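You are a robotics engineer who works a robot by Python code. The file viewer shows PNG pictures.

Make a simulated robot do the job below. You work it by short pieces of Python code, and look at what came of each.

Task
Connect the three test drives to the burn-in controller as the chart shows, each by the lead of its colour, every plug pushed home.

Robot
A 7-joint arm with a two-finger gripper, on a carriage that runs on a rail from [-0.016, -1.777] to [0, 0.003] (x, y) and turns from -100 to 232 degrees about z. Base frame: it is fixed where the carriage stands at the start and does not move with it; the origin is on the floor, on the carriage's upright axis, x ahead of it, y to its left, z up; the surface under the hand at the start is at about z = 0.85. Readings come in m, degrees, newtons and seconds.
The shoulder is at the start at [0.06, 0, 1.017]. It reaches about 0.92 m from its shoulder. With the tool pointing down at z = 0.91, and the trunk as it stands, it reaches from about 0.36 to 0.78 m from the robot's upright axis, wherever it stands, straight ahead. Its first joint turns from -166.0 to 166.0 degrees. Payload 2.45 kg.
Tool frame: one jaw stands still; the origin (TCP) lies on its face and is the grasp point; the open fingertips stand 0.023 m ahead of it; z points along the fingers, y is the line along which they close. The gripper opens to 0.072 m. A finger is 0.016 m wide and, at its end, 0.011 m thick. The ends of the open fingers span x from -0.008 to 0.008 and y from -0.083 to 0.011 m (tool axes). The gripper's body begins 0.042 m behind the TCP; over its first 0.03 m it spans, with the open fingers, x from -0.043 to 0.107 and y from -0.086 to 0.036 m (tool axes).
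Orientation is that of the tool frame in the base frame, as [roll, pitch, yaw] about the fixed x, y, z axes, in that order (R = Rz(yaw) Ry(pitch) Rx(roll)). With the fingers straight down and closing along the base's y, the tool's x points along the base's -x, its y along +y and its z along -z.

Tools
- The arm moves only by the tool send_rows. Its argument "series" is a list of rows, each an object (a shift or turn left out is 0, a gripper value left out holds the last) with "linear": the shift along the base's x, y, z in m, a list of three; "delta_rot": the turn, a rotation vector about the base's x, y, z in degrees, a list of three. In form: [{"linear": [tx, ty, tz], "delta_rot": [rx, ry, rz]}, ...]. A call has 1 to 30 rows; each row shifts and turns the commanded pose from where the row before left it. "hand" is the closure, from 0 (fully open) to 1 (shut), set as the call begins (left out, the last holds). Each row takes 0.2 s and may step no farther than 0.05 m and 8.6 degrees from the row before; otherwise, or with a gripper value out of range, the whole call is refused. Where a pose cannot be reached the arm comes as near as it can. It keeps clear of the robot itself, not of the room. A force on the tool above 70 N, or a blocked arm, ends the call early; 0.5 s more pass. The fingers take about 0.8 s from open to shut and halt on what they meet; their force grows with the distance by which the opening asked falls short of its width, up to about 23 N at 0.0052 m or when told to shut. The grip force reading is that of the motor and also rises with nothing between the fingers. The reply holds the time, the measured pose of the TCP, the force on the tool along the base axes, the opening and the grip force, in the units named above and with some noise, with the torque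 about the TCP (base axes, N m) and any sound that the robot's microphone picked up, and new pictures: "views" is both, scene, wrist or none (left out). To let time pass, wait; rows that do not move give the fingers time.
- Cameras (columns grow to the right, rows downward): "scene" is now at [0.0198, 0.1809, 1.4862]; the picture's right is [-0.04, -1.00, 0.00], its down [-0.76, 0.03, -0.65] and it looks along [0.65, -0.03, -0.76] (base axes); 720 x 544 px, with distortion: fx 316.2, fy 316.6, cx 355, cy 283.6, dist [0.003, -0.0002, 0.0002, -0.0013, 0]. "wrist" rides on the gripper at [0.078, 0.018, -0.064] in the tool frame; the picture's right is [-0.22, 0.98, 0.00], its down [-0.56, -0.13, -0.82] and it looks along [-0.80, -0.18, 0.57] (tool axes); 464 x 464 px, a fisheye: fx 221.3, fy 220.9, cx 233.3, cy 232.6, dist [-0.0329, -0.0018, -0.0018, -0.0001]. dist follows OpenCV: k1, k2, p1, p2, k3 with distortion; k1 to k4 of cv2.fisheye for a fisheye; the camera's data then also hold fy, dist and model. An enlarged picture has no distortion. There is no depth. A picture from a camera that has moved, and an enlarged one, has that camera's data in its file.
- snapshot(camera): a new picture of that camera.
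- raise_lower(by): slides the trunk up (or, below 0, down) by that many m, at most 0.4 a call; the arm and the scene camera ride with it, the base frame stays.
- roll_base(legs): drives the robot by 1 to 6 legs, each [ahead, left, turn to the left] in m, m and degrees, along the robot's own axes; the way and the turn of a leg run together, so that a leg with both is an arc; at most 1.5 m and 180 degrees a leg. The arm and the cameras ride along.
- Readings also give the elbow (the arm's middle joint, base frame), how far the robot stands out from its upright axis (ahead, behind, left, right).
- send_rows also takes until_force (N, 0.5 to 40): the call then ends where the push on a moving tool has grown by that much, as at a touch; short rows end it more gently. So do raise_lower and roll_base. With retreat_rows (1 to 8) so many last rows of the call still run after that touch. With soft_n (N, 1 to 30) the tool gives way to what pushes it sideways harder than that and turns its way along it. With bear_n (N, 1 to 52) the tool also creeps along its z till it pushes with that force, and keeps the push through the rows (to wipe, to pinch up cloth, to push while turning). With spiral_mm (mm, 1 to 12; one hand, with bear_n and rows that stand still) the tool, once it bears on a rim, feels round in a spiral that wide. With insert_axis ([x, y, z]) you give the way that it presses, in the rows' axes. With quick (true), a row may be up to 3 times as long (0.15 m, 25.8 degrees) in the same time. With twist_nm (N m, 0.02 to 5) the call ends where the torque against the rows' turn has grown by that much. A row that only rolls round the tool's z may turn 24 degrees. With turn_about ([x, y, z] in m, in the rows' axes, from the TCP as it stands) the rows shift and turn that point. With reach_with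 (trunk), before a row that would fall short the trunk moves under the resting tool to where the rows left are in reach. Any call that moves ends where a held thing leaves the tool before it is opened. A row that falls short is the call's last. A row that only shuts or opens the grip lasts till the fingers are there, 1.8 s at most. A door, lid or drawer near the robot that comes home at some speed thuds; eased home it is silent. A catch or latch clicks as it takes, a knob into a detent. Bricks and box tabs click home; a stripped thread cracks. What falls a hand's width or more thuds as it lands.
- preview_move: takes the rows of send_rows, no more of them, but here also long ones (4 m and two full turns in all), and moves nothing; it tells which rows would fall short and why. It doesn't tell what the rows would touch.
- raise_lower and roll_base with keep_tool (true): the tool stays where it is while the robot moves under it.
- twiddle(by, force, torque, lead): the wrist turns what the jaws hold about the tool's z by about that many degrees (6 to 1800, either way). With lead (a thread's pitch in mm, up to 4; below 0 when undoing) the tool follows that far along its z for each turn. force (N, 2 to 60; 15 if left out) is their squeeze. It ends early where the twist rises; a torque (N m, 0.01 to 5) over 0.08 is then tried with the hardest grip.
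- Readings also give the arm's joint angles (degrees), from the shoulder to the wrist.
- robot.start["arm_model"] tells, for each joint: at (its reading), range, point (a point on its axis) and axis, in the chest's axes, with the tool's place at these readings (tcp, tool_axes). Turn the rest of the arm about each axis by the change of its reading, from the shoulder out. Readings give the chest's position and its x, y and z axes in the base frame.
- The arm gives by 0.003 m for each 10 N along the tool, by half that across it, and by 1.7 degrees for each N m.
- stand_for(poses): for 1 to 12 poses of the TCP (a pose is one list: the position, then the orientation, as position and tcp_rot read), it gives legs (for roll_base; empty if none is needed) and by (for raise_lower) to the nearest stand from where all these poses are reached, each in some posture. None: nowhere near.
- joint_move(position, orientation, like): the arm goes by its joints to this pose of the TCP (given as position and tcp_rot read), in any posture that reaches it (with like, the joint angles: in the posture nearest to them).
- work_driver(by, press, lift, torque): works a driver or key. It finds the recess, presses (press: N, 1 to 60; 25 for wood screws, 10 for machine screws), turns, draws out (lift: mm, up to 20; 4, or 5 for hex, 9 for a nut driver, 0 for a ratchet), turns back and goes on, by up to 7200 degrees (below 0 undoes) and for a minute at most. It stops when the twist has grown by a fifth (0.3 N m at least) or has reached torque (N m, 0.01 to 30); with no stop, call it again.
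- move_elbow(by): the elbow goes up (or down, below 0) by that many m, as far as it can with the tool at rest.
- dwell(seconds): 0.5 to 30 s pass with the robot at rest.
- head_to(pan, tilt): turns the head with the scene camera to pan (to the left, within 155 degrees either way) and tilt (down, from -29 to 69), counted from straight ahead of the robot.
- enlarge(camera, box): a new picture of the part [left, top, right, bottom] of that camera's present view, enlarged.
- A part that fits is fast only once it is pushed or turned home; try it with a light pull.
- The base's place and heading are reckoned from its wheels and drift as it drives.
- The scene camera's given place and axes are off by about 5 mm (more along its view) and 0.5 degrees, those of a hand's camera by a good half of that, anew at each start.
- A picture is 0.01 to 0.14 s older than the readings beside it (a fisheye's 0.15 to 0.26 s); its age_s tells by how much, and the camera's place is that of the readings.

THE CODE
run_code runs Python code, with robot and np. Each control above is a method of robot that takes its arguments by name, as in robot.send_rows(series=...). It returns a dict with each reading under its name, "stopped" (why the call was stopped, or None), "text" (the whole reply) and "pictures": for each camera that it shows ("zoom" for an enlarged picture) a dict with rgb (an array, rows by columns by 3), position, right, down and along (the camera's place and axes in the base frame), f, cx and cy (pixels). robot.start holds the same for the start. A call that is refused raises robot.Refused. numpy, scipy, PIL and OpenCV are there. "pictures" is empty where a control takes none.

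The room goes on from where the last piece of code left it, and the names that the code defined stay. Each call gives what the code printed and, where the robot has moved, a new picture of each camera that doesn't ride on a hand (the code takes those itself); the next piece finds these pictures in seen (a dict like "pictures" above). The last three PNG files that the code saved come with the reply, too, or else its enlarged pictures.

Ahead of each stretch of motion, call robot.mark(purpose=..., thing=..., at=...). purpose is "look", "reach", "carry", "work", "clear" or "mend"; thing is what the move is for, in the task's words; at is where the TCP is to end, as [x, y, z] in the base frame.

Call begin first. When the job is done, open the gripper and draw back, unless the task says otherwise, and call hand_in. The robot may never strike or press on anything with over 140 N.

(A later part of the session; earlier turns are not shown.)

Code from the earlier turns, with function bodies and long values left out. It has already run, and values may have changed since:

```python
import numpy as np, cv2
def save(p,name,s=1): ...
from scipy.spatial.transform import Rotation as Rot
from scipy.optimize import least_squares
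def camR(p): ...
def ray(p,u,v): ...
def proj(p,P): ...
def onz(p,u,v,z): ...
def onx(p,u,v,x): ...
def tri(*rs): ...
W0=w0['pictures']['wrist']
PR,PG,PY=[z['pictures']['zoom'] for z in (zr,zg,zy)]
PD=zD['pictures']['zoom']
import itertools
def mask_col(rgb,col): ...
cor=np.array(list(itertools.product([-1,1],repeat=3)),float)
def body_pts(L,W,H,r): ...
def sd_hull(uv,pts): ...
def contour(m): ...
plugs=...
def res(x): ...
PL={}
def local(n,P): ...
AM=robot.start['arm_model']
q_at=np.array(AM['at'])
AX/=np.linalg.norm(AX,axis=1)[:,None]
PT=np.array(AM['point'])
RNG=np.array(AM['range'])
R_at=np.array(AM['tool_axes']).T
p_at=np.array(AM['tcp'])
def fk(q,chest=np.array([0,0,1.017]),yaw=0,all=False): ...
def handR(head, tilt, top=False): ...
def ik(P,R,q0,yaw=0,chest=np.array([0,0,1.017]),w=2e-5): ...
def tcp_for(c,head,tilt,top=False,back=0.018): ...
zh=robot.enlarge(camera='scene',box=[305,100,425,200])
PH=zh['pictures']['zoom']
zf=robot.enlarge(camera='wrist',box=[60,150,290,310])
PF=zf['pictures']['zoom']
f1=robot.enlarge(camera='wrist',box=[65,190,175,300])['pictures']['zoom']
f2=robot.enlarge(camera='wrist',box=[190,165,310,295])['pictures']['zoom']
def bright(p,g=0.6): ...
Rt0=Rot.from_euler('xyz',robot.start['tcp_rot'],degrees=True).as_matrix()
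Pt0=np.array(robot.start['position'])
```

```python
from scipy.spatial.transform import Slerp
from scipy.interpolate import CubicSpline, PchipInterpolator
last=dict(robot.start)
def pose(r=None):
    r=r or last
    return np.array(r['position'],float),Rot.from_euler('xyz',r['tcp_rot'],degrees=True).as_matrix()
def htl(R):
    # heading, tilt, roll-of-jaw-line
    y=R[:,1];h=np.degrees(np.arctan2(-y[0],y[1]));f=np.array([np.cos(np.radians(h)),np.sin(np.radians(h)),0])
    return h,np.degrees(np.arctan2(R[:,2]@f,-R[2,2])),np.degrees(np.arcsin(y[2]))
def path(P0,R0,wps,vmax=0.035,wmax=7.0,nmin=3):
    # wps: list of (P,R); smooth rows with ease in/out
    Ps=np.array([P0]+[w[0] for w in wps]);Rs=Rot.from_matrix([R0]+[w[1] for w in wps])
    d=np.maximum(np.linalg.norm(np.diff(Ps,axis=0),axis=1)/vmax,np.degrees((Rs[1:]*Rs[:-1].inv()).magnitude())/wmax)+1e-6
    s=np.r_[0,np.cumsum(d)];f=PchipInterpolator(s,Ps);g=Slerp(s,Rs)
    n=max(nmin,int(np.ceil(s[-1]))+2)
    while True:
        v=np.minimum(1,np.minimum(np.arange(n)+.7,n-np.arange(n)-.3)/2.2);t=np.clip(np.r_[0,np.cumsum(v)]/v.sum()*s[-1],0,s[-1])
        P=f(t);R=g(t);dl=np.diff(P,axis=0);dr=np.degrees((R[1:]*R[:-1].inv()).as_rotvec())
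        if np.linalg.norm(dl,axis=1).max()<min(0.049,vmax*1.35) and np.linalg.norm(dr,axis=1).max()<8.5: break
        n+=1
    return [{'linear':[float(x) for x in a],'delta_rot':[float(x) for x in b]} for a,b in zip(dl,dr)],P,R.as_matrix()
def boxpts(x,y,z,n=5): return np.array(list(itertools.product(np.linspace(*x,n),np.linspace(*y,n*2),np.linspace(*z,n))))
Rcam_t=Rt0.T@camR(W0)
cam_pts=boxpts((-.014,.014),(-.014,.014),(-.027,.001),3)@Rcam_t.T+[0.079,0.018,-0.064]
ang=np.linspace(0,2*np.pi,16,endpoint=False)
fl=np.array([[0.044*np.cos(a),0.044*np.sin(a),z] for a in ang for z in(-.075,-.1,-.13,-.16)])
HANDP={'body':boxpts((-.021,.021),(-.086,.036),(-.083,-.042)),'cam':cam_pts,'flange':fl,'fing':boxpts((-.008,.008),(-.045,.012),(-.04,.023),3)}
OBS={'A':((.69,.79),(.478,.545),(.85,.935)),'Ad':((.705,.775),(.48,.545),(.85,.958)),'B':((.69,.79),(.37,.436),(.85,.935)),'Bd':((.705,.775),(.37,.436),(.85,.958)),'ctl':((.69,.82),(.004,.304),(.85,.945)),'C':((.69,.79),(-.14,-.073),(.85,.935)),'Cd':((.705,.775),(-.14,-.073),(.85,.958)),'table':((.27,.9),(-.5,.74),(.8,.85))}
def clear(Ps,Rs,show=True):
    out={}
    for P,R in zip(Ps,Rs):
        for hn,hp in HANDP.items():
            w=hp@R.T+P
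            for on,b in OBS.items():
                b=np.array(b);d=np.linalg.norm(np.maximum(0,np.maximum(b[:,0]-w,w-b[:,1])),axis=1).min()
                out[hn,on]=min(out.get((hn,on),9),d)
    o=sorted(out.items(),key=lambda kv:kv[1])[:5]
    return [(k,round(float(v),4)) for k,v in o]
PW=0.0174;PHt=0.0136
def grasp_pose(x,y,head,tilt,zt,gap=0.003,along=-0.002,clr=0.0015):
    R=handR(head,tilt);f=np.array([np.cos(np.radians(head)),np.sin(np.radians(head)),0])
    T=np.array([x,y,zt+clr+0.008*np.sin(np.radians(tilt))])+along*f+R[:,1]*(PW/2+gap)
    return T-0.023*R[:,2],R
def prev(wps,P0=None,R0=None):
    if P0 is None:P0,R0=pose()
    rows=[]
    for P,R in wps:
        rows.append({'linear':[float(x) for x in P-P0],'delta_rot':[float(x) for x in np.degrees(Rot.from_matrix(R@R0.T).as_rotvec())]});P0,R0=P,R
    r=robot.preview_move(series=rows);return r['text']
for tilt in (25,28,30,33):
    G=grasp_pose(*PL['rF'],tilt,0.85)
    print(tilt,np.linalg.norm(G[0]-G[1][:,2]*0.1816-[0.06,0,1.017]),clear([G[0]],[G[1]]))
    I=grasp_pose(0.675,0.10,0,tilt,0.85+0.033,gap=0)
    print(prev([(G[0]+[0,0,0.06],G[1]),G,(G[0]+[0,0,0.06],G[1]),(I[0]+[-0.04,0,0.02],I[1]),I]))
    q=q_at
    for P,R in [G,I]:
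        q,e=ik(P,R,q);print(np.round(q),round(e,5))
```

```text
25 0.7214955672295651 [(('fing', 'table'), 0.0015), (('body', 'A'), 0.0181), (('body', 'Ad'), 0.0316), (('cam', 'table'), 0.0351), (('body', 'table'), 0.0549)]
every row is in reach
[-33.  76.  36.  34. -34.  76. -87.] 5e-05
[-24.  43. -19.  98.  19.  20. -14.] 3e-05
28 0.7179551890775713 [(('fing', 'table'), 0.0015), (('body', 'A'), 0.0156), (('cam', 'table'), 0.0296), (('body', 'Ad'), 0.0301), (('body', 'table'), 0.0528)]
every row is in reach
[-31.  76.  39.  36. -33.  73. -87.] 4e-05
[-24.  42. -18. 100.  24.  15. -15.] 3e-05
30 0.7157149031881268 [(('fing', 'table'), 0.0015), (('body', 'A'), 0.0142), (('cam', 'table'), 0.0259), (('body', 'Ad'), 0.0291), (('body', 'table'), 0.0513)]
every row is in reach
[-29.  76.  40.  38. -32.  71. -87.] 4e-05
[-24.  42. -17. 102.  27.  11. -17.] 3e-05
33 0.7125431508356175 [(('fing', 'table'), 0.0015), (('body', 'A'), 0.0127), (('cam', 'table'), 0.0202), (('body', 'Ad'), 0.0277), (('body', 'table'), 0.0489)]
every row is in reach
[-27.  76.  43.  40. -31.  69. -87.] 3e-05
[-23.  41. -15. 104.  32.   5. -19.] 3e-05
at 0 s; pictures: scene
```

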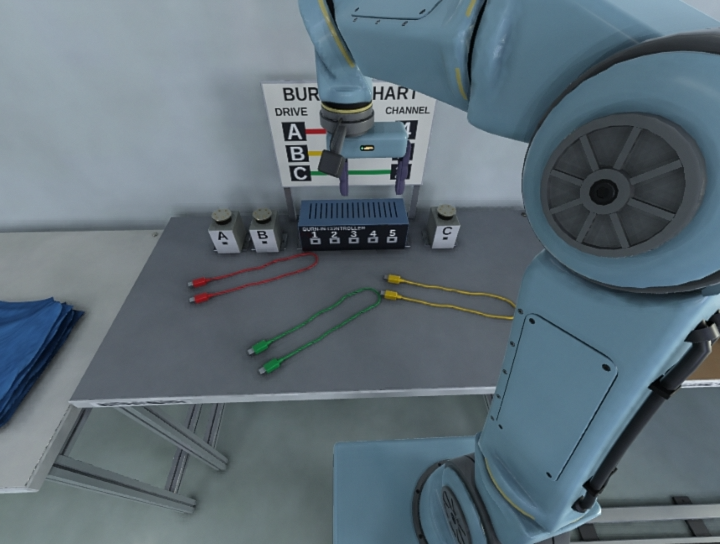

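```python
for tilt,x in ((30,0.681),(33,0.681),(35,0.681),(35,0.688),(37,0.688)):
    I=grasp_pose(x,0.512,0,tilt,0.85+0.033,gap=0)
    print(tilt,x,np.linalg.norm(I[0]-I[1][:,2]*0.1816-[0.06,0,1.017]),prev([(I[0]+[-0.05,0,0.02],I[1]),I]))
G=grasp_pose(*PL['rF'],25,0.85)
H=(G[0]+[0,0,0.055]-0.015*np.array([np.cos(np.radians(110)),np.sin(np.radians(110)),0]),G[1])
rows,Ps,Rs=path(*pose(),[H]);print(len(rows),clear(Ps,Rs));print(robot.preview_move(series=rows)['text'])
```

```text
30 0.681 0.7351720744241623 every row is in reach
33 0.681 0.7284507024559054 every row is in reach
35 0.681 0.7241219018732247 every row is in reach
35 0.688 0.7289887354604405 every row is in reach
37 0.688 0.724762686195681 every row is in reach
19 [(('body', 'A'), 0.0304), (('body', 'Ad'), 0.0326), (('fing', 'table'), 0.0565), (('fing', 'A'), 0.0649), (('body', 'Bd'), 0.0699)]
every row is in reach
at 0 s; pictures: scene
```

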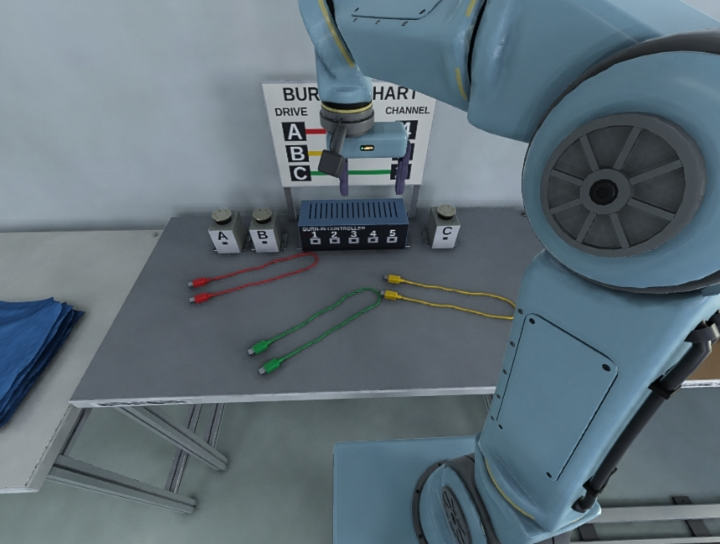

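```python
def zoom_at(cam,base,P,half):
    uv=proj(base,P)[0];W=base['rgb'].shape[1];Hh=base['rgb'].shape[0]
    b=[max(0,uv[0]-half),max(0,uv[1]-half),min(W,uv[0]+half),min(Hh,uv[1]+half)]
    return robot.enlarge(camera=cam,box=[int(round(x)) for x in b])['pictures']['zoom']
SK={'A':(0.692,0.512,0.89),'B':(0.692,0.403,0.89),'1':(0.692,0.262,0.889),'2':(0.692,0.208,0.889),'3':(0.692,0.154,0.889),'4':(0.692,0.100,0.888),'5':(0.692,0.046,0.888),'C':(0.69,-0.106,0.887)}
Z0={n:zoom_at('wrist',W0,SK[n],32) for n in ('A','B','1','4','C')}
Z0p={n:zoom_at('wrist',W0,(*PL[n][:2],0.857),32) for n in ('rF','yF','gF')}
LOG=[]
def brief(r):
    P,R=pose(r)
    print('t',r['clock'],'P',P,'htl',np.round(htl(R),2),'F',r['force'],'T',r['ft_torque'],'w',r['gripper_width'],r['finger_force'],'q',r['joint angles'],'chest',r['chest position'][2],'stop',r['stopped'])
    ex=[l for l in r['text'].split('\n') if not any(l.startswith(k) for k in ('clock','position','tcp_rot','force:','ft_torque','gripper_width','finger_force','joint angles','elbow','trunk travel','robot x','stands out','chest','head pan'))]
    if ex:print('   ',ex)
def send(rows,**k):
    global last
    r=robot.send_rows(series=rows,**k);last=r;LOG.append(r);brief(r);return r
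def hand_for(w): return float(np.clip(1-w/0.072,0,1))
robot.mark(purpose='reach',thing='red lead, plug for channel 4',at=[float(x) for x in G[0]])
r=send(rows,hand=hand_for(0.030))
print(H[0],htl(H[1]))
W1=robot.snapshot(camera='wrist')['pictures']['wrist']
def up(p): 
    a=p['rgb'] if isinstance(p,dict) else p
    return a[::-1,::-1]
save(up(W1),'w1.png',2)
Z1=zoom_at('wrist',W1,(*PL['rF'][:2],0.857),50);save(up(Z1),'z1.png',2)
P,R=pose();print((W1['position']-P)@R, Rot.from_matrix(R.T@camR(W1)@Rcam_t.T).as_rotvec(degrees=True))
```

```text
t 4.3 P [0.5769 0.536  0.9315] htl [110.21  25.     0.45] F [-0.1, -0.1, 0.6] T [-0.03, 0.0, 0.01] w 0.0305 0.2 q [-31.1, 71.3, 37.5, 34.9, -36.1, 81.3, -87.6] chest 1.0171 stop None
    ["joints allow a turn about the tool's z of: [280.0, -90.0]"]
[0.5791 0.5353 0.9307] (np.float64(110.23898257806015), np.float64(24.999999999999996), np.float64(0.0))
[ 0.0773  0.0184 -0.0632] [ 0.2246  0.0035 -0.0043]
at 4 s; pictures: scene, w1.png, z1.png
```

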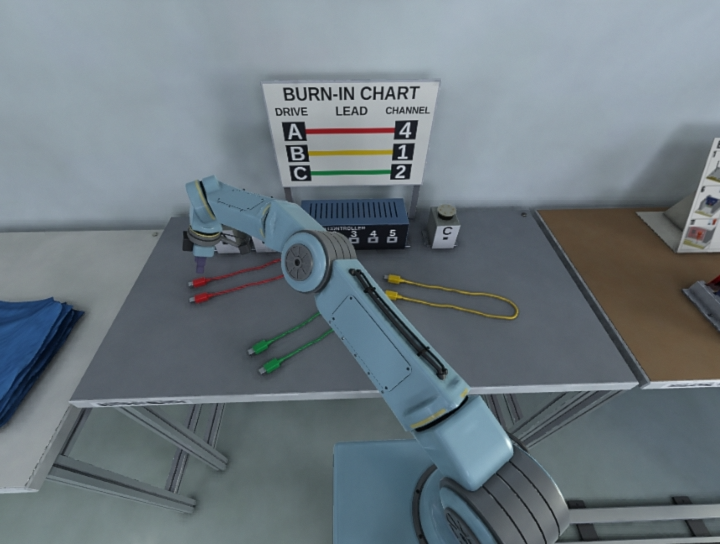

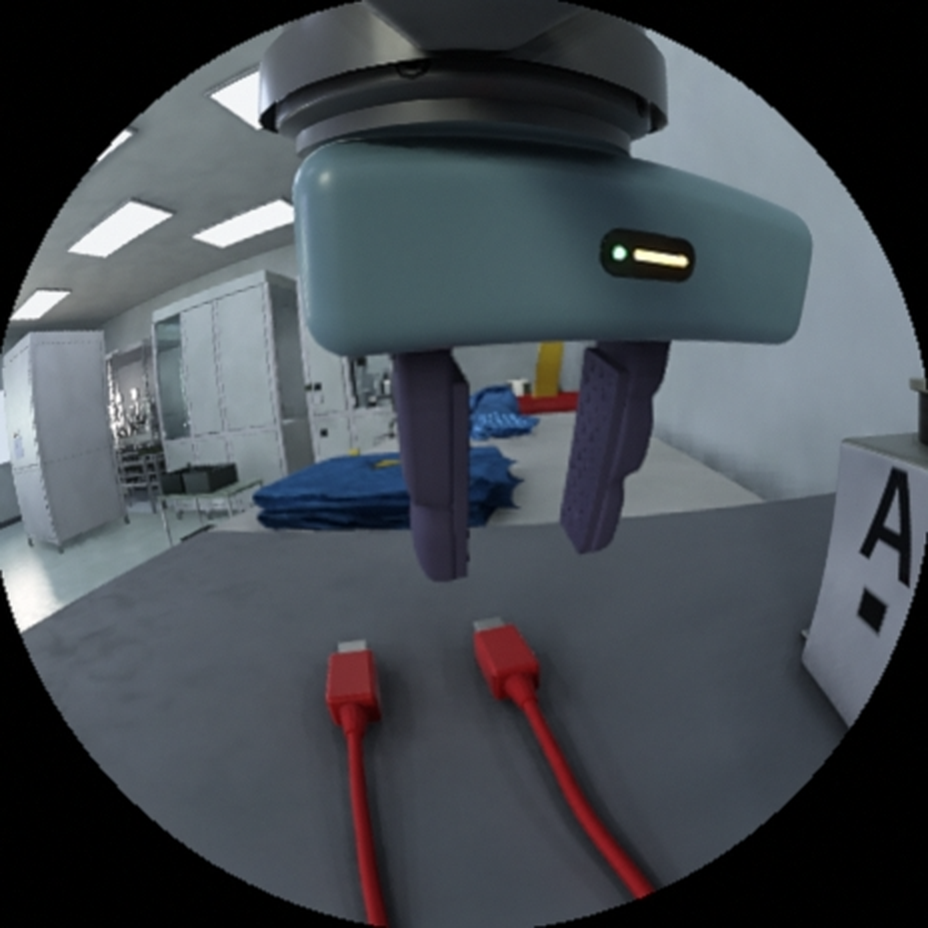

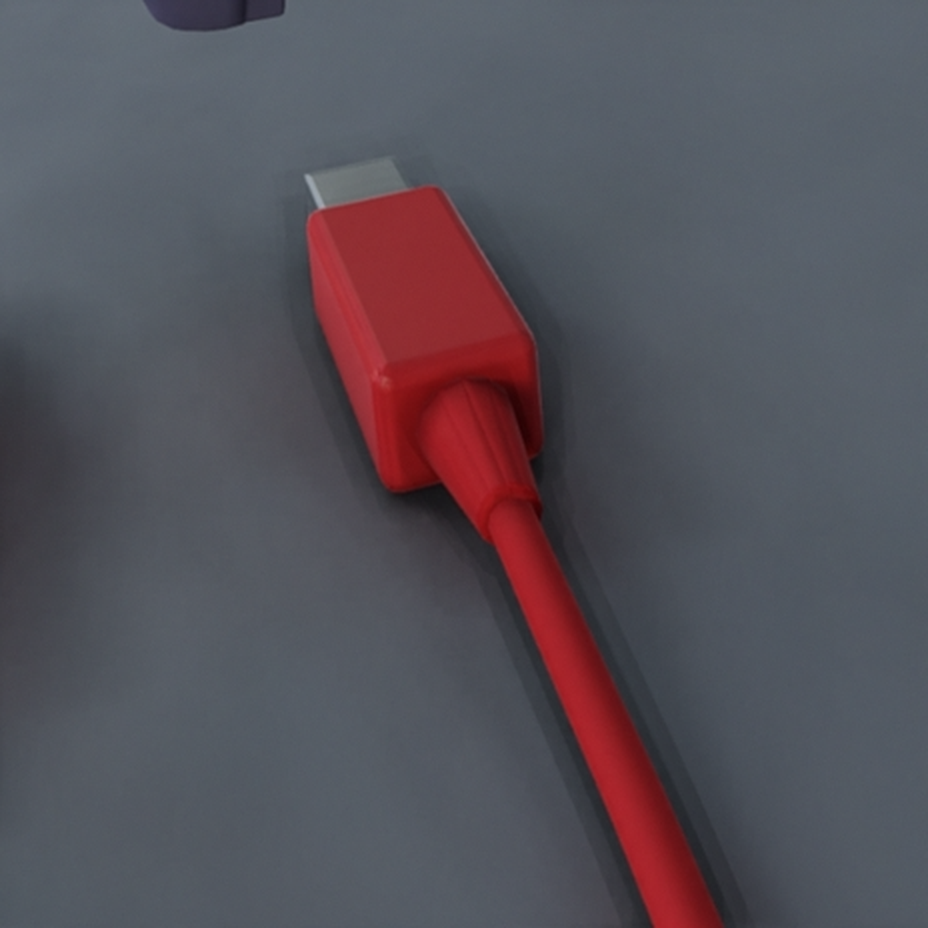

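```python
r=robot.dwell(seconds=0.5);brief(r)
W1b=robot.snapshot(camera='wrist')['pictures']['wrist']
print(W1['position'],W1b['position'],Rot.from_matrix(camR(W1b)@camR(W1).T).as_rotvec(degrees=True))
P,R=pose(r);print((W1b['position']-P)@R)
Z1b=zoom_at('wrist',W1b,(*PL['rF'][:2],0.857),50)
for z in (Z1,Z1b):
    m=mask_col(z['rgb'],'r');ys,xs=np.nonzero(m[250:]);print(xs.mean(),ys.mean(),z['cx'],z['cy'],z['f'])
g1=robot.enlarge(camera='wrist',box=[125,170,265,310])['pictures']['zoom'];save(bright(g1),'g1.png',2)
Z1n=zoom_at('wrist',W1b,(*PL['rN'][:2],0.857),40);save(up(Z1n),'z1n.png',2)
Z1a=zoom_at('wrist',W1b,SK['A'],40);save(Z1a,'z1a.png',2)
```

```text
t 4.8 P [0.5774 0.5356 0.9315] htl [110.07  25.1    0.36] F [-1.3, 0.1, 0.3] T [0.0, -0.04, -0.01] w 0.0305 0.0 q [-31.1, 71.2, 37.5, 35.0, -36.1, 81.1, -87.5] chest 1.0171 stop None
    ['mean force: [-0.18, -0.01, -0.21]']
[0.5932 0.4389 0.9563] [0.5934 0.4391 0.9551] [-0.111  -0.0187 -0.1065]
[ 0.0771  0.0182 -0.062 ]
253.84219941625082 54.4590904811223 331.3 642.0 701.7
248.33772718194527 49.65338526063511 327.5 637.7 712.3
at 5 s; pictures: scene, g1.png, z1n.png, z1a.png
```

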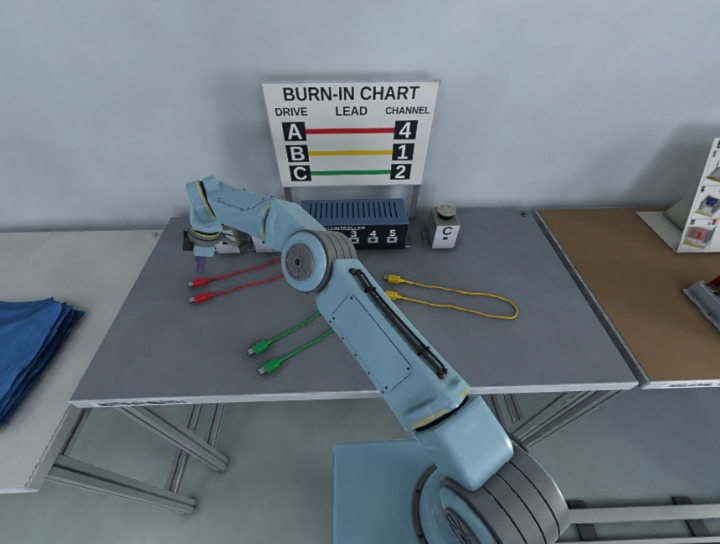

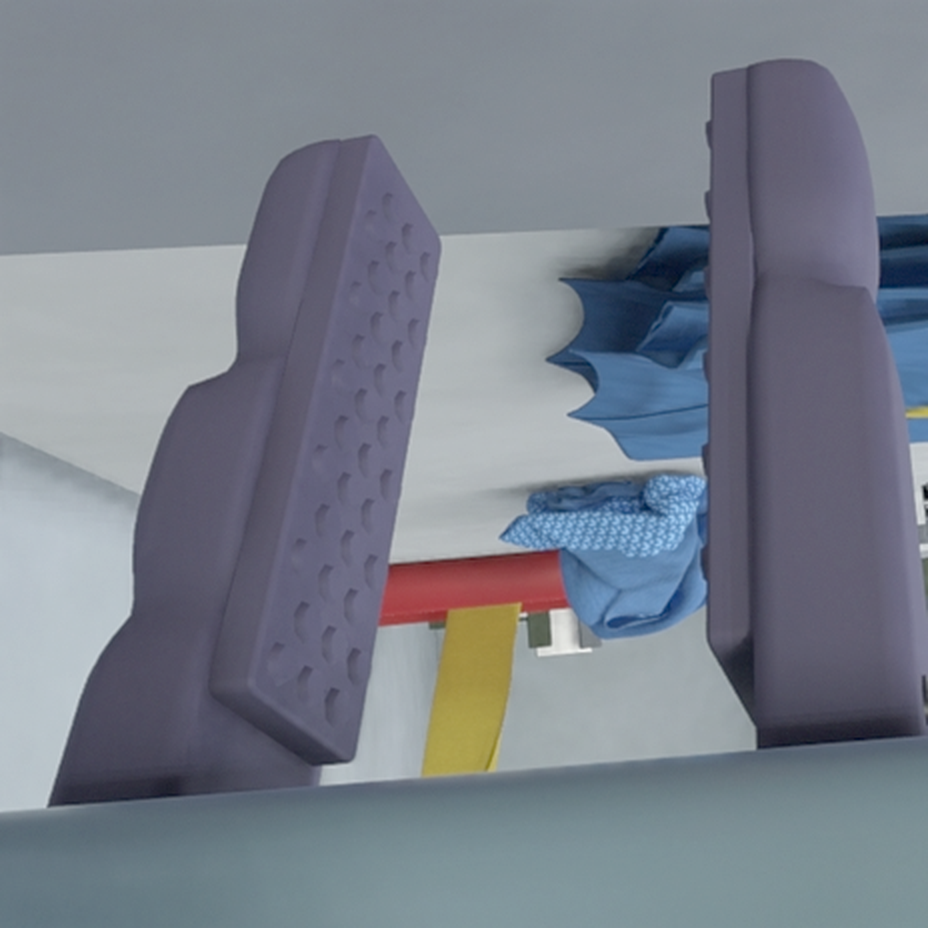

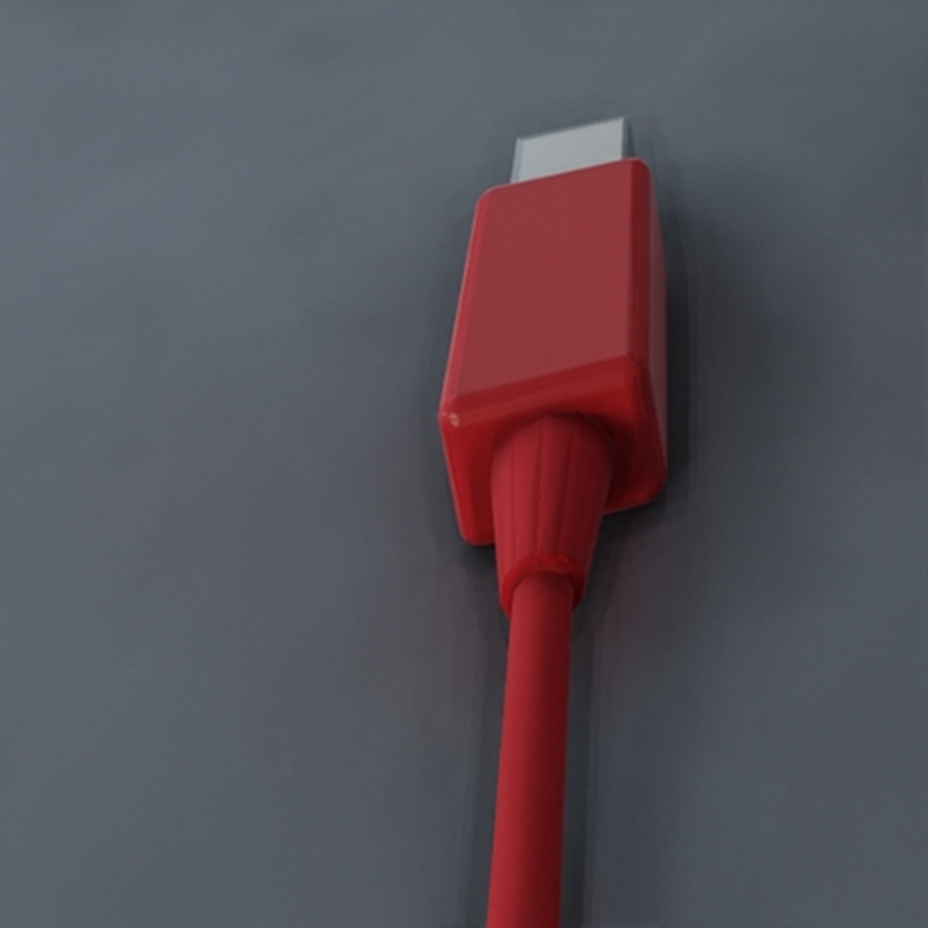

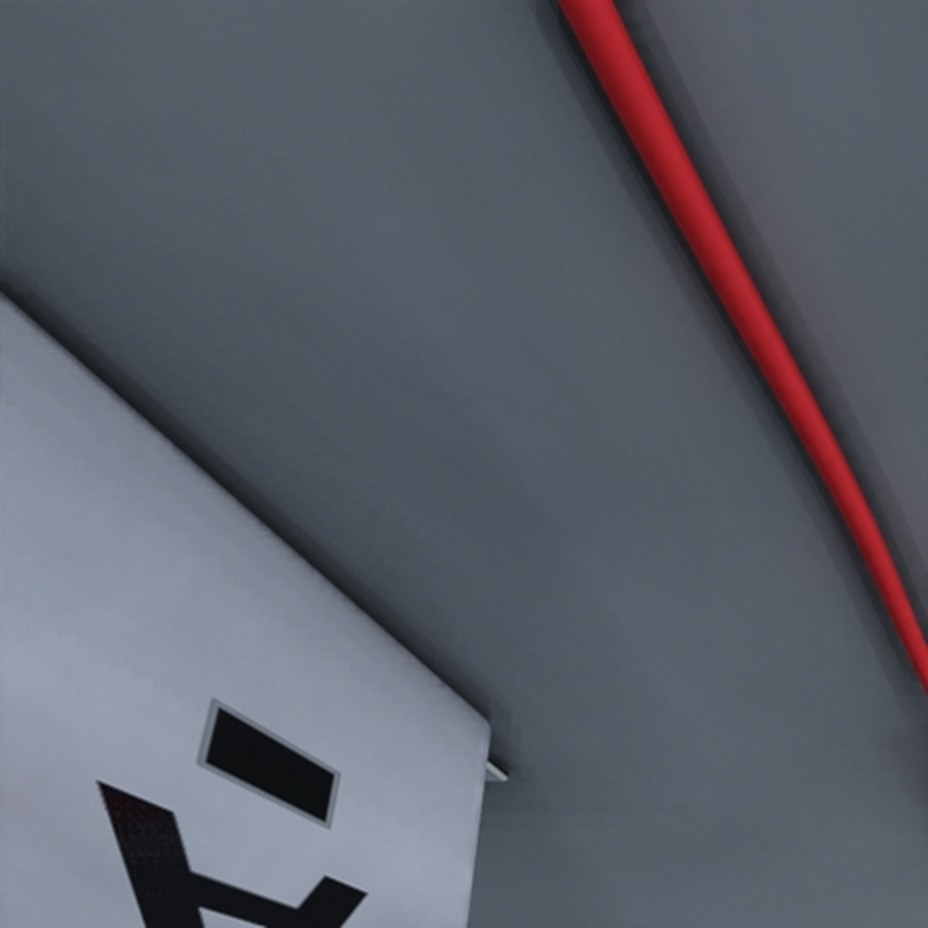

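```python
from scipy import ndimage as ndi
def chroma(rgb,col):
    a=ndi.gaussian_filter(rgb.astype(float),(0.7,0.7,0));r,g,b=a[...,0],a[...,1],a[...,2]
    return {'r':r-(g+b)/2,'g':g-r*0.75-b*0.25,'y':(r+g)/2-b}[col]
def subcontour(p,col,k=3):
    rgb=p['rgb'];c=chroma(rgb,col);m=ndi.binary_opening(mask_col(ndi.gaussian_filter(rgb.astype(float),(0.7,0.7,0)),col),iterations=1)
    ins=ndi.binary_erosion(m,iterations=3);out=~ndi.binary_dilation(m,iterations=3)
    def fill(mm):
        idx=ndi.distance_transform_edt(~mm,return_distances=False,return_indices=True);return ndi.gaussian_filter(c[idx[0],idx[1]],1.5)
    f=c-(fill(ins)+fill(out))/2;f[ins]=abs(f[ins])+1;f[out]=-abs(f[out])-1
    F=cv2.resize(f,None,fx=k,fy=k,interpolation=cv2.INTER_LINEAR)>0
    cs,_=cv2.findContours(F.astype(np.uint8),cv2.RETR_EXTERNAL,cv2.CHAIN_APPROX_NONE)
    pts=np.concatenate([c_[::k*2,0,:] for c_ in cs if len(c_)>60]).astype(float)
    pts=(pts+0.5)/k-0.5
    Hh,Ww=c.shape
    return pts[(pts[:,0]>3)&(pts[:,1]>3)&(pts[:,0]<Ww-4)&(pts[:,1]<Hh-4)]
a16=np.linspace(0,2*np.pi,24,endpoint=False)
def cone_pts(L,cl,r0,r1):
    return np.array([[x,r*np.cos(a),r*np.sin(a)] for x,r in((-L/2,r0),(-L/2-cl,r1)) for a in a16])
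def plug_sd(p,Pc,Rp,D,pts):
    B=body_pts(*D[:4]);C=cone_pts(D[0],*D[4:7])
    return np.minimum(sd_hull(proj(p,B@Rp.T+Pc),pts),sd_hull(proj(p,C@Rp.T+Pc),pts))
def Rz(a): return Rot.from_euler('z',a,degrees=True).as_matrix()
D=np.array([0.03,0.0174,0.0136,0.0021,0.013,0.0048,0.003])
views=[(Z1b,'rF'),(Z1n,'rN')]
cts=[subcontour(p,'r') for p,_ in views]
xs=[]
for (p,n),ct in zip(views,cts):
    x=np.array([*PL[n][:2],0.857,PL[n][2]])
    for sc in (30,8,2):
        s=least_squares(lambda x:plug_sd(p,x[:3],Rz(x[3]),D,ct),x,loss='cauchy',f_scale=sc,x_scale=[1e-3]*3+[1]);x=s.x
    print(n,x);xs.append(x)
sv=[(plugs[n][0],n) for n in plugs];scts=[subcontour(p,plugs[n][1]) for p,n in sv]
scts=[ct[np.linalg.norm(ct-np.array(plugs[n][2])/1.2,axis=1)<130] for ct,(p,n) in zip(scts,sv)]
def res(x):
    Dd=np.r_[x[0],0.0174,x[1:6]];o=[]
    for i,((p,n),ct) in enumerate(list(zip(views,cts))+list(zip(sv,scts))):
        a=x[6+4*i:10+4*i];o.append(plug_sd(p,a[:3],Rz(a[3]),Dd,ct))
    return np.concatenate(o)
x=np.r_[D[0],D[2:],np.concatenate(xs),np.concatenate([[*PL[n][:2],0.857,PL[n][2]] for n in plugs])]
for sc in (2,0.7):
    s=least_squares(res,x,loss='cauchy',f_scale=sc,x_scale=[1e-3]*6+[1e-3,1e-3,1e-3,1]*8,max_nfev=40);x=s.x
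D=np.r_[x[0],0.0174,x[1:6]];print(D*1000);print(x[6:].reshape(-1,4));print(np.median(abs(s.fun)))
def draw_plug(p,Pc,Rp,D,ct=None,s=2,extra=None):
    im=cv2.resize(bright(p,0.8),None,fx=s,fy=s,interpolation=cv2.INTER_CUBIC).copy()
    for pts in (body_pts(*D[:4]),cone_pts(D[0],*D[4:7]),cor*[NL/2,NW/2,NH/2]+[D[0]/2+NL/2,0,0]):
        uv=(proj(p,pts@Rp.T+Pc)+0.5)*s-0.5;h=cv2.convexHull((uv*16).astype(np.int32));cv2.polylines(im,[h],True,(0,255,255),1,cv2.LINE_AA,4)
    if ct is not None:
        for u in ct: cv2.circle(im,tuple(((u+0.5)*s).astype(int)),1,(255,255,255),-1)
    return im
NL,NW,NH=0.0107,0.0118,0.0082
save(up(draw_plug(Z1b,x[6:9],Rz(x[9]),D,cts[0])),'fit1.png')
save(draw_plug(PG,x[26:29],Rz(x[29]),D,None),'fit2.png')
print(tri(ray(Z1b,*proj(Z1b,x[6:9])[0]),ray(PR,*proj(PR,x[14:17])[0])))
```

```text
rF [  0.5886   0.5298   0.8827 108.8662]
rN [  0.5272   0.5532   0.8538 110.6567]
[30.9246 17.4    14.2174  1.9457 45.8424  4.2307 -0.9899]
[[  0.5799   0.5762   0.8515 110.2409]
 [  0.5255   0.5561   0.8513 110.8356]
 [  0.6055   0.5813   0.8293 110.0833]
 [  0.5506   0.5612   0.8296 110.1799]
 [  0.3963   0.385    0.8313 124.07  ]
 [  0.3478   0.3523   0.8323 124.0449]
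 [  0.5925   0.0478   0.8299  74.7943]
 [  0.5359   0.0632   0.8308  73.8938]]
0.2548013323768856
(array([0.5805, 0.5646, 0.8588]), [0.001321540475945339, 0.0013215404759453456])
at 5 s; pictures: fit1.png, fit2.png
```

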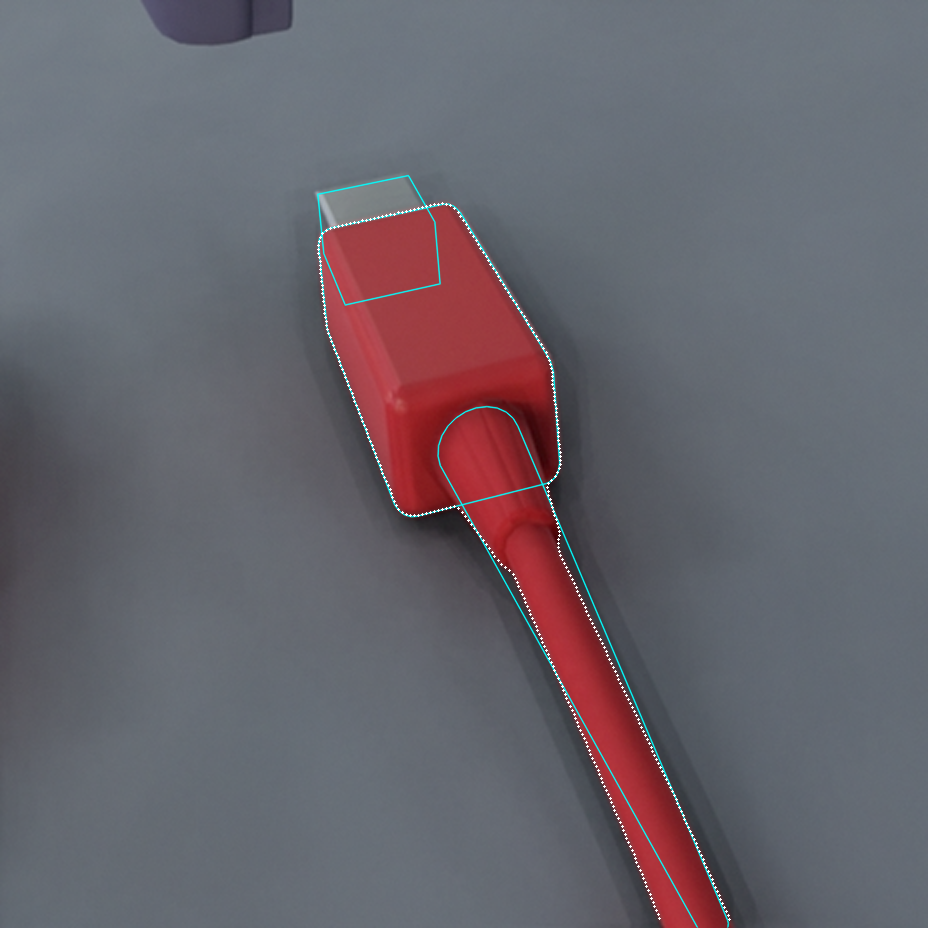

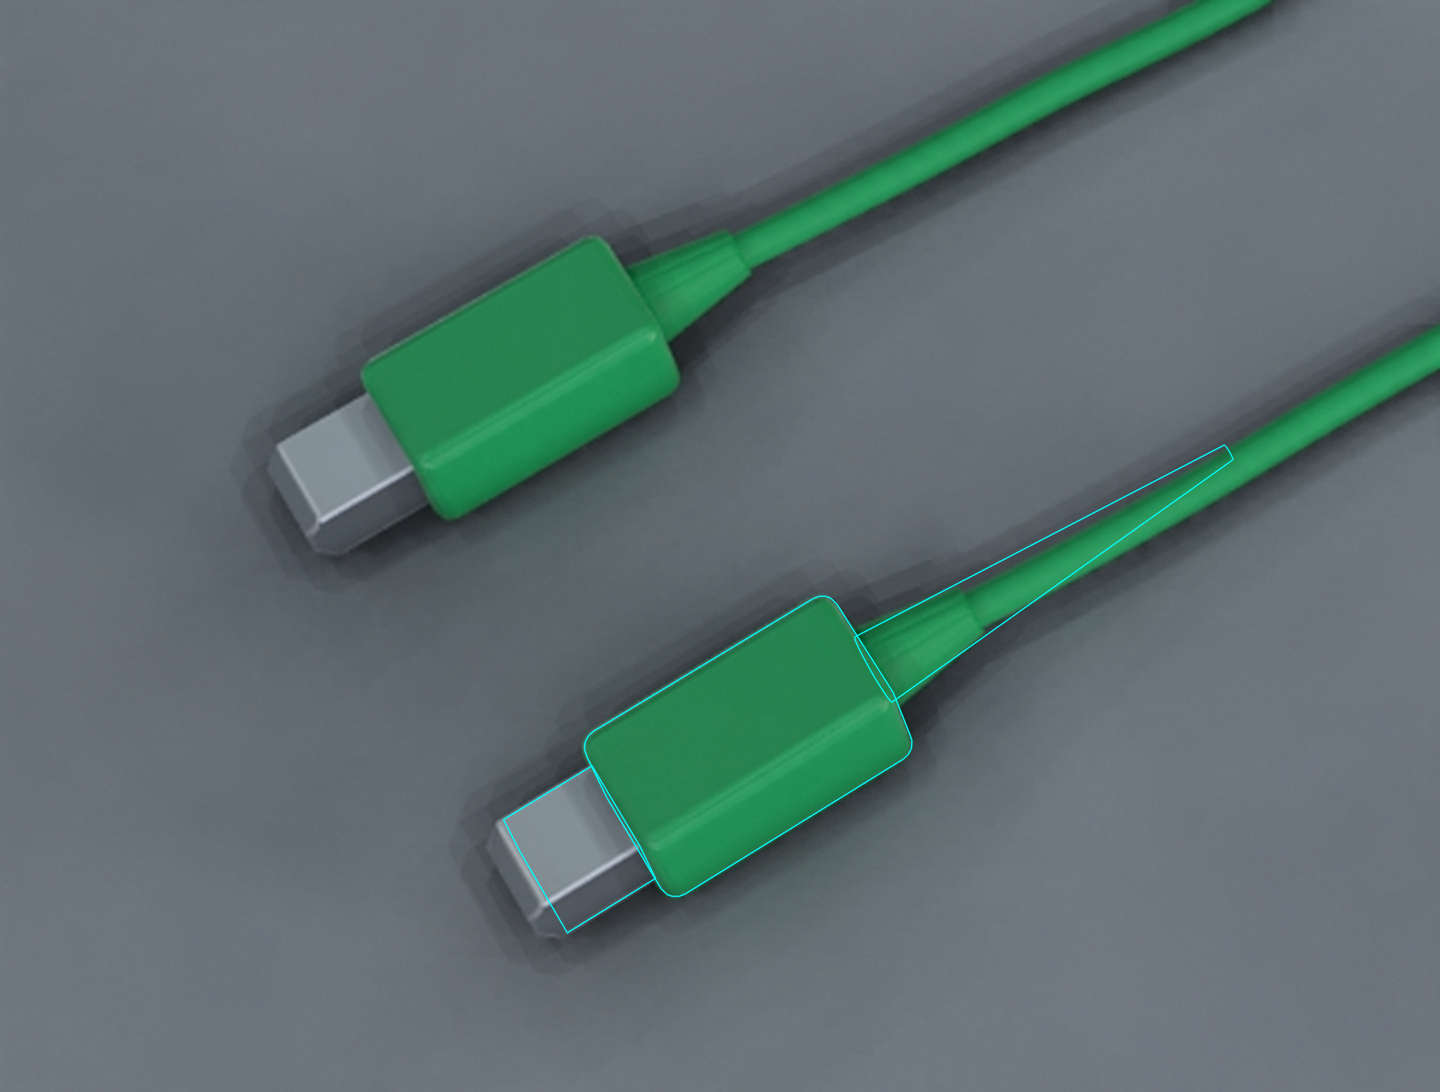

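```python
D=np.r_[D[:4]*0.965,0.0125,0.0047,0.0027]
def gate(p,Pc,Rp,D,ct,tol):
    d=plug_sd(p,Pc,Rp,D,ct)
    e=proj(p,np.array([[-D[0]/2-D[4],0,0]])@Rp.T+Pc)[0];e0=proj(p,np.array([[-D[0]/2,0,0]])@Rp.T+Pc)[0];u=(e-e0)/np.linalg.norm(e-e0)
    rr=D[6]*p['f']/np.linalg.norm(Pc-p['position'])
    cab=((ct-e)@u>0.25*rr)&(abs((ct-e)@[-u[1],u[0]])<1.6*rr)
    return ct[(abs(d)<tol)&~cab]
allv=list(zip(views,cts))+list(zip(sv,scts));X=x[6:].reshape(-1,4).copy()
for i,((p,n),ct) in enumerate(allv): X[i,:3]=p['position']+(X[i,:3]-p['position'])*0.965
W_=D[1]
gc=[gate(p,X[i,:3],Rz(X[i,3]),D,ct,5) for i,((p,n),ct) in enumerate(allv)]
def res(x):
    Dd=np.r_[x[0],W_,x[1:3],0.0125,x[3:5]]
    return np.concatenate([plug_sd(p,x[5+4*i:8+4*i],Rz(x[8+4*i]),Dd,gc[i]) for i,((p,n),ct) in enumerate(allv)])
s=least_squares(res,np.r_[D[0],D[2:4],D[5:7],X.ravel()],loss='cauchy',f_scale=0.7,x_scale=[1e-3]*5+[1e-3,1e-3,1e-3,1]*8,max_nfev=40);x=s.x
D=np.r_[x[0],W_,x[1:3],0.0125,x[3:5]];X=x[5:].reshape(-1,4);print(D*1000);print(X,np.median(abs(s.fun)))
NL,NW,NH=0.0108,0.0116,0.008
save(up(draw_plug(Z1b,X[0,:3],Rz(X[0,3]),D,gc[0])),'fit1.png')
save(draw_plug(PG,X[5,:3],Rz(X[5,3]),D,None),'fit2.png')
# camera mount from pad corners (tool frame)
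def incam(p,Pc,Rc):
    q=dict(p);q['position']=Pc;q['right'],q['down'],q['along']=Rc.T;return q
obs=[(f1,(550,169),(.008,-.072,.023)),(f1,(641,263),(-.008,-.072,.023)),(f1,(306,686),(.008,-.072,None)),(f1,(463,741),(-.008,-.072,None)),
     (f2,(320,99),(.008,0,.023)),(f2,(314,751),(.008,0,None)),
     (g1,(375,133),(.008,-.0305,.023)),(g1,(442,240),(-.008,-.0305,.023)),(g1,(249,694),(.008,-.0305,None)),(g1,(354,765),(-.008,-.0305,None)),(g1,(711,74),(.008,0,.023)),(g1,(707,647),(.008,0,None))]
al=np.array([-0.80,-0.18,0.57]);
Rm=Rot.from_matrix([Rt0.T@camR(W0),pose(LOG[0])[1].T@camR(W1),pose(r)[1].T@camR(W1b)]).mean().as_matrix()
def res(x):
    Rc=Rot.from_rotvec(x[3:6]).as_matrix()@Rm;o=[]
    for p,uv,Q in obs:
        Q=[Q[0],Q[1],x[6] if Q[2] is None else Q[2]]
        o+=list(proj(incam(p,x[:3],Rc),Q)[0]-((np.array(uv)+.5)/2-.5))
    return np.r_[o,x[3:6]/np.radians(0.3)*0.7]
s=least_squares(res,[.078,.018,-.064,0,0,0,-.031],x_scale=1e-3);print(s.x[:3],np.degrees(s.x[3:6]),s.x[6],np.round(s.fun,1))
CAMP=s.x[:3];CAMR=Rot.from_rotvec(s.x[3:6]).as_matrix()@Rm
```

```text
[29.86   16.791  13.7916  1.8841 12.5     4.9381  2.8449]
[[  0.5804   0.5717   0.855  110.4884]
 [  0.5278   0.5522   0.8548 110.4594]
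 [  0.5866   0.5684   0.8505 109.9897]
 [  0.5334   0.5489   0.8509 110.1366]
 [  0.3838   0.3782   0.8531 124.0557]
 [  0.3368   0.3466   0.8543 124.0281]
 [  0.5736   0.0522   0.8515  74.6466]
 [  0.5186   0.0671   0.8528  73.8724]] 0.1399251623038822
[ 0.0791  0.0174 -0.0636] [-0.1173 -0.1465 -0.1388] -0.03048460149956638 [-4.  -1.3 -0.1  1.3 -0.5 -3.2 -0.7  1.9 -1.5 -1.  -2.1  1.6  2.5 -1.6
  3.7  3.5  2.9 -2.2  4.3  2.4 -1.2 -1.2 -2.3  0.1 -0.3 -0.3 -0.3]
at 5 s; pictures: fit1.png, fit2.png
```

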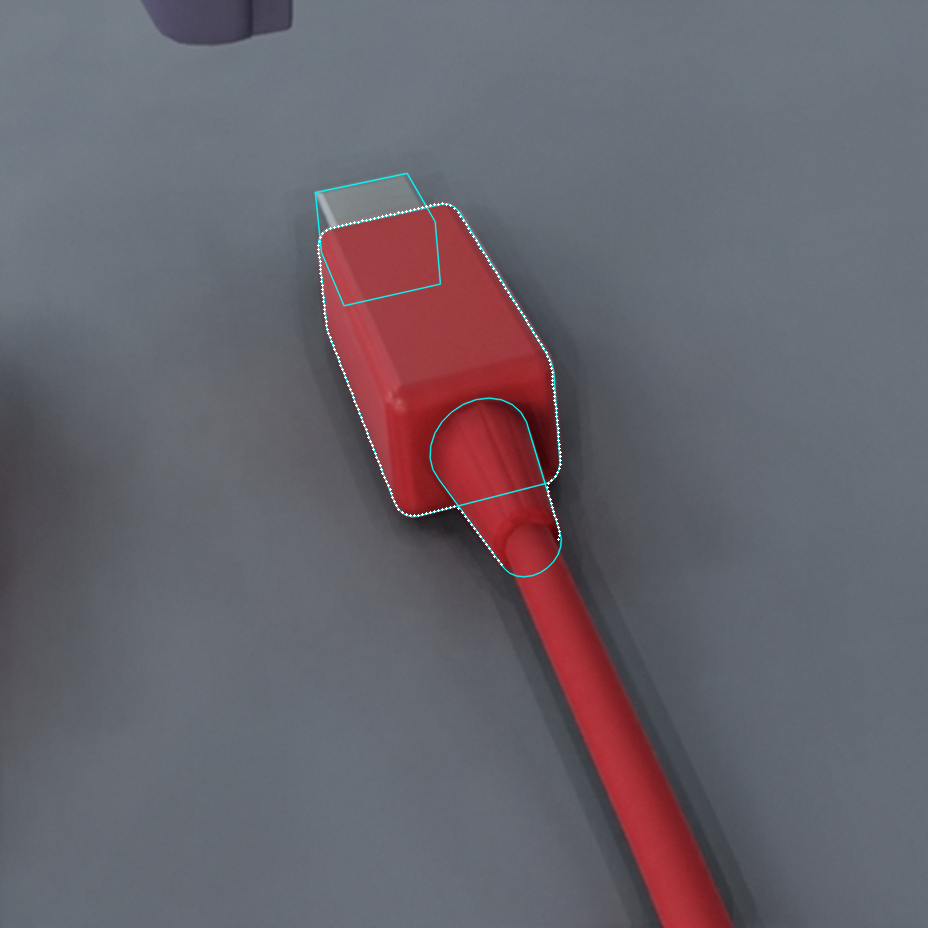

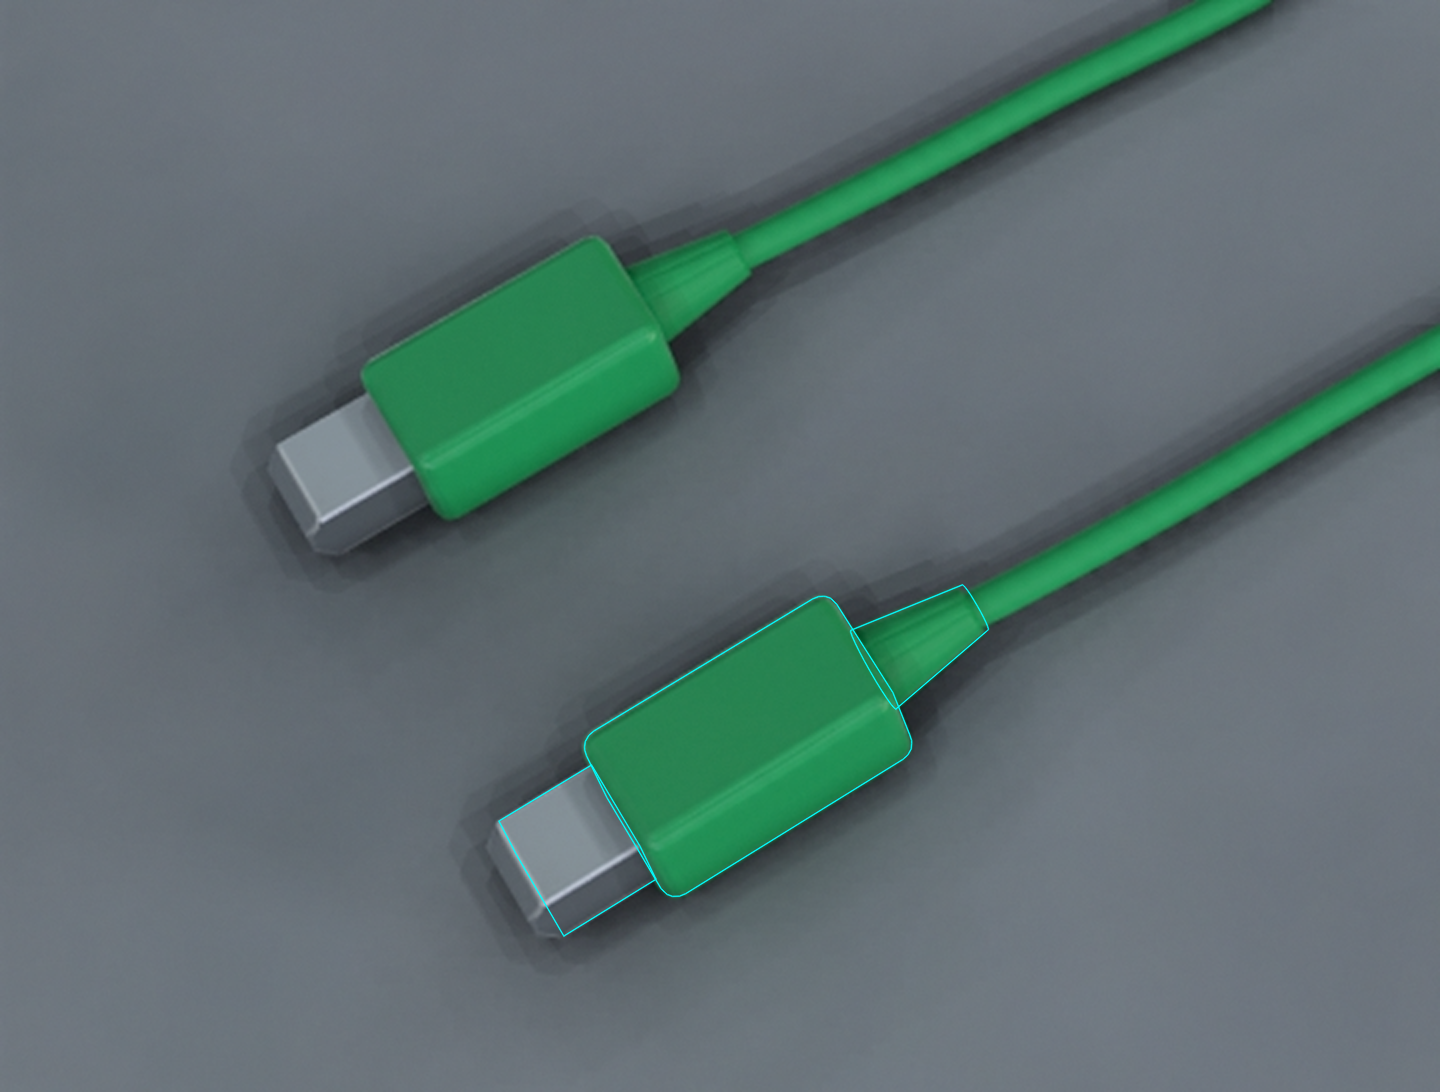

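```python
D=np.array([0.02986,0.0168,0.0138,0.0019,0.012,0.00494,0.00285]);PW=0.017
ZT=0.849
G=grasp_pose(0.5803,0.5714,110.4,25,ZT,gap=0.003,along=-0.001)
P0=(pose(LOG[0])[0]+pose(r)[0])/2;R0=Rot.from_matrix([pose(LOG[0])[1],pose(r)[1]]).mean().as_matrix()
rows,Ps,Rs=path(P0,R0,[(G[0]+[0,0,0.018],G[1]),G],vmax=0.016);print(len(rows),clear(Ps,Rs),G[0]);print(robot.preview_move(series=rows)['text'])
r=send(rows)
def toolcam(p): return incam(p,CAMP,CAMR)
def wrist():
    return robot.snapshot(camera='wrist')['pictures']['wrist']
W2=wrist()
Z2=zoom_at('wrist',toolcam(W2),(0,-0.0085,0.02),50);save(up(bright(Z2,0.8)),'z2.png',2)
```

```text
6 [(('fing', 'table'), 0.0005), (('body', 'A'), 0.0183), (('body', 'Ad'), 0.0323), (('cam', 'table'), 0.0341), (('body', 'table'), 0.0539)] [0.5733 0.5573 0.8747]
every row is in reach
t 6.3 P [0.5749 0.557  0.8744] htl [110.56  24.7   -0.09] F [0.1, 0.1, 0.2] T [-0.01, -0.01, 0.0] w 0.0305 0.1 q [-34.5, 78.1, 36.6, 28.3, -36.2, 79.7, -88.6] chest 1.0171 stop None
    ["joints allow a turn about the tool's z of: [270.0, -80.0]"]
at 6 s; pictures: scene, z2.png
```

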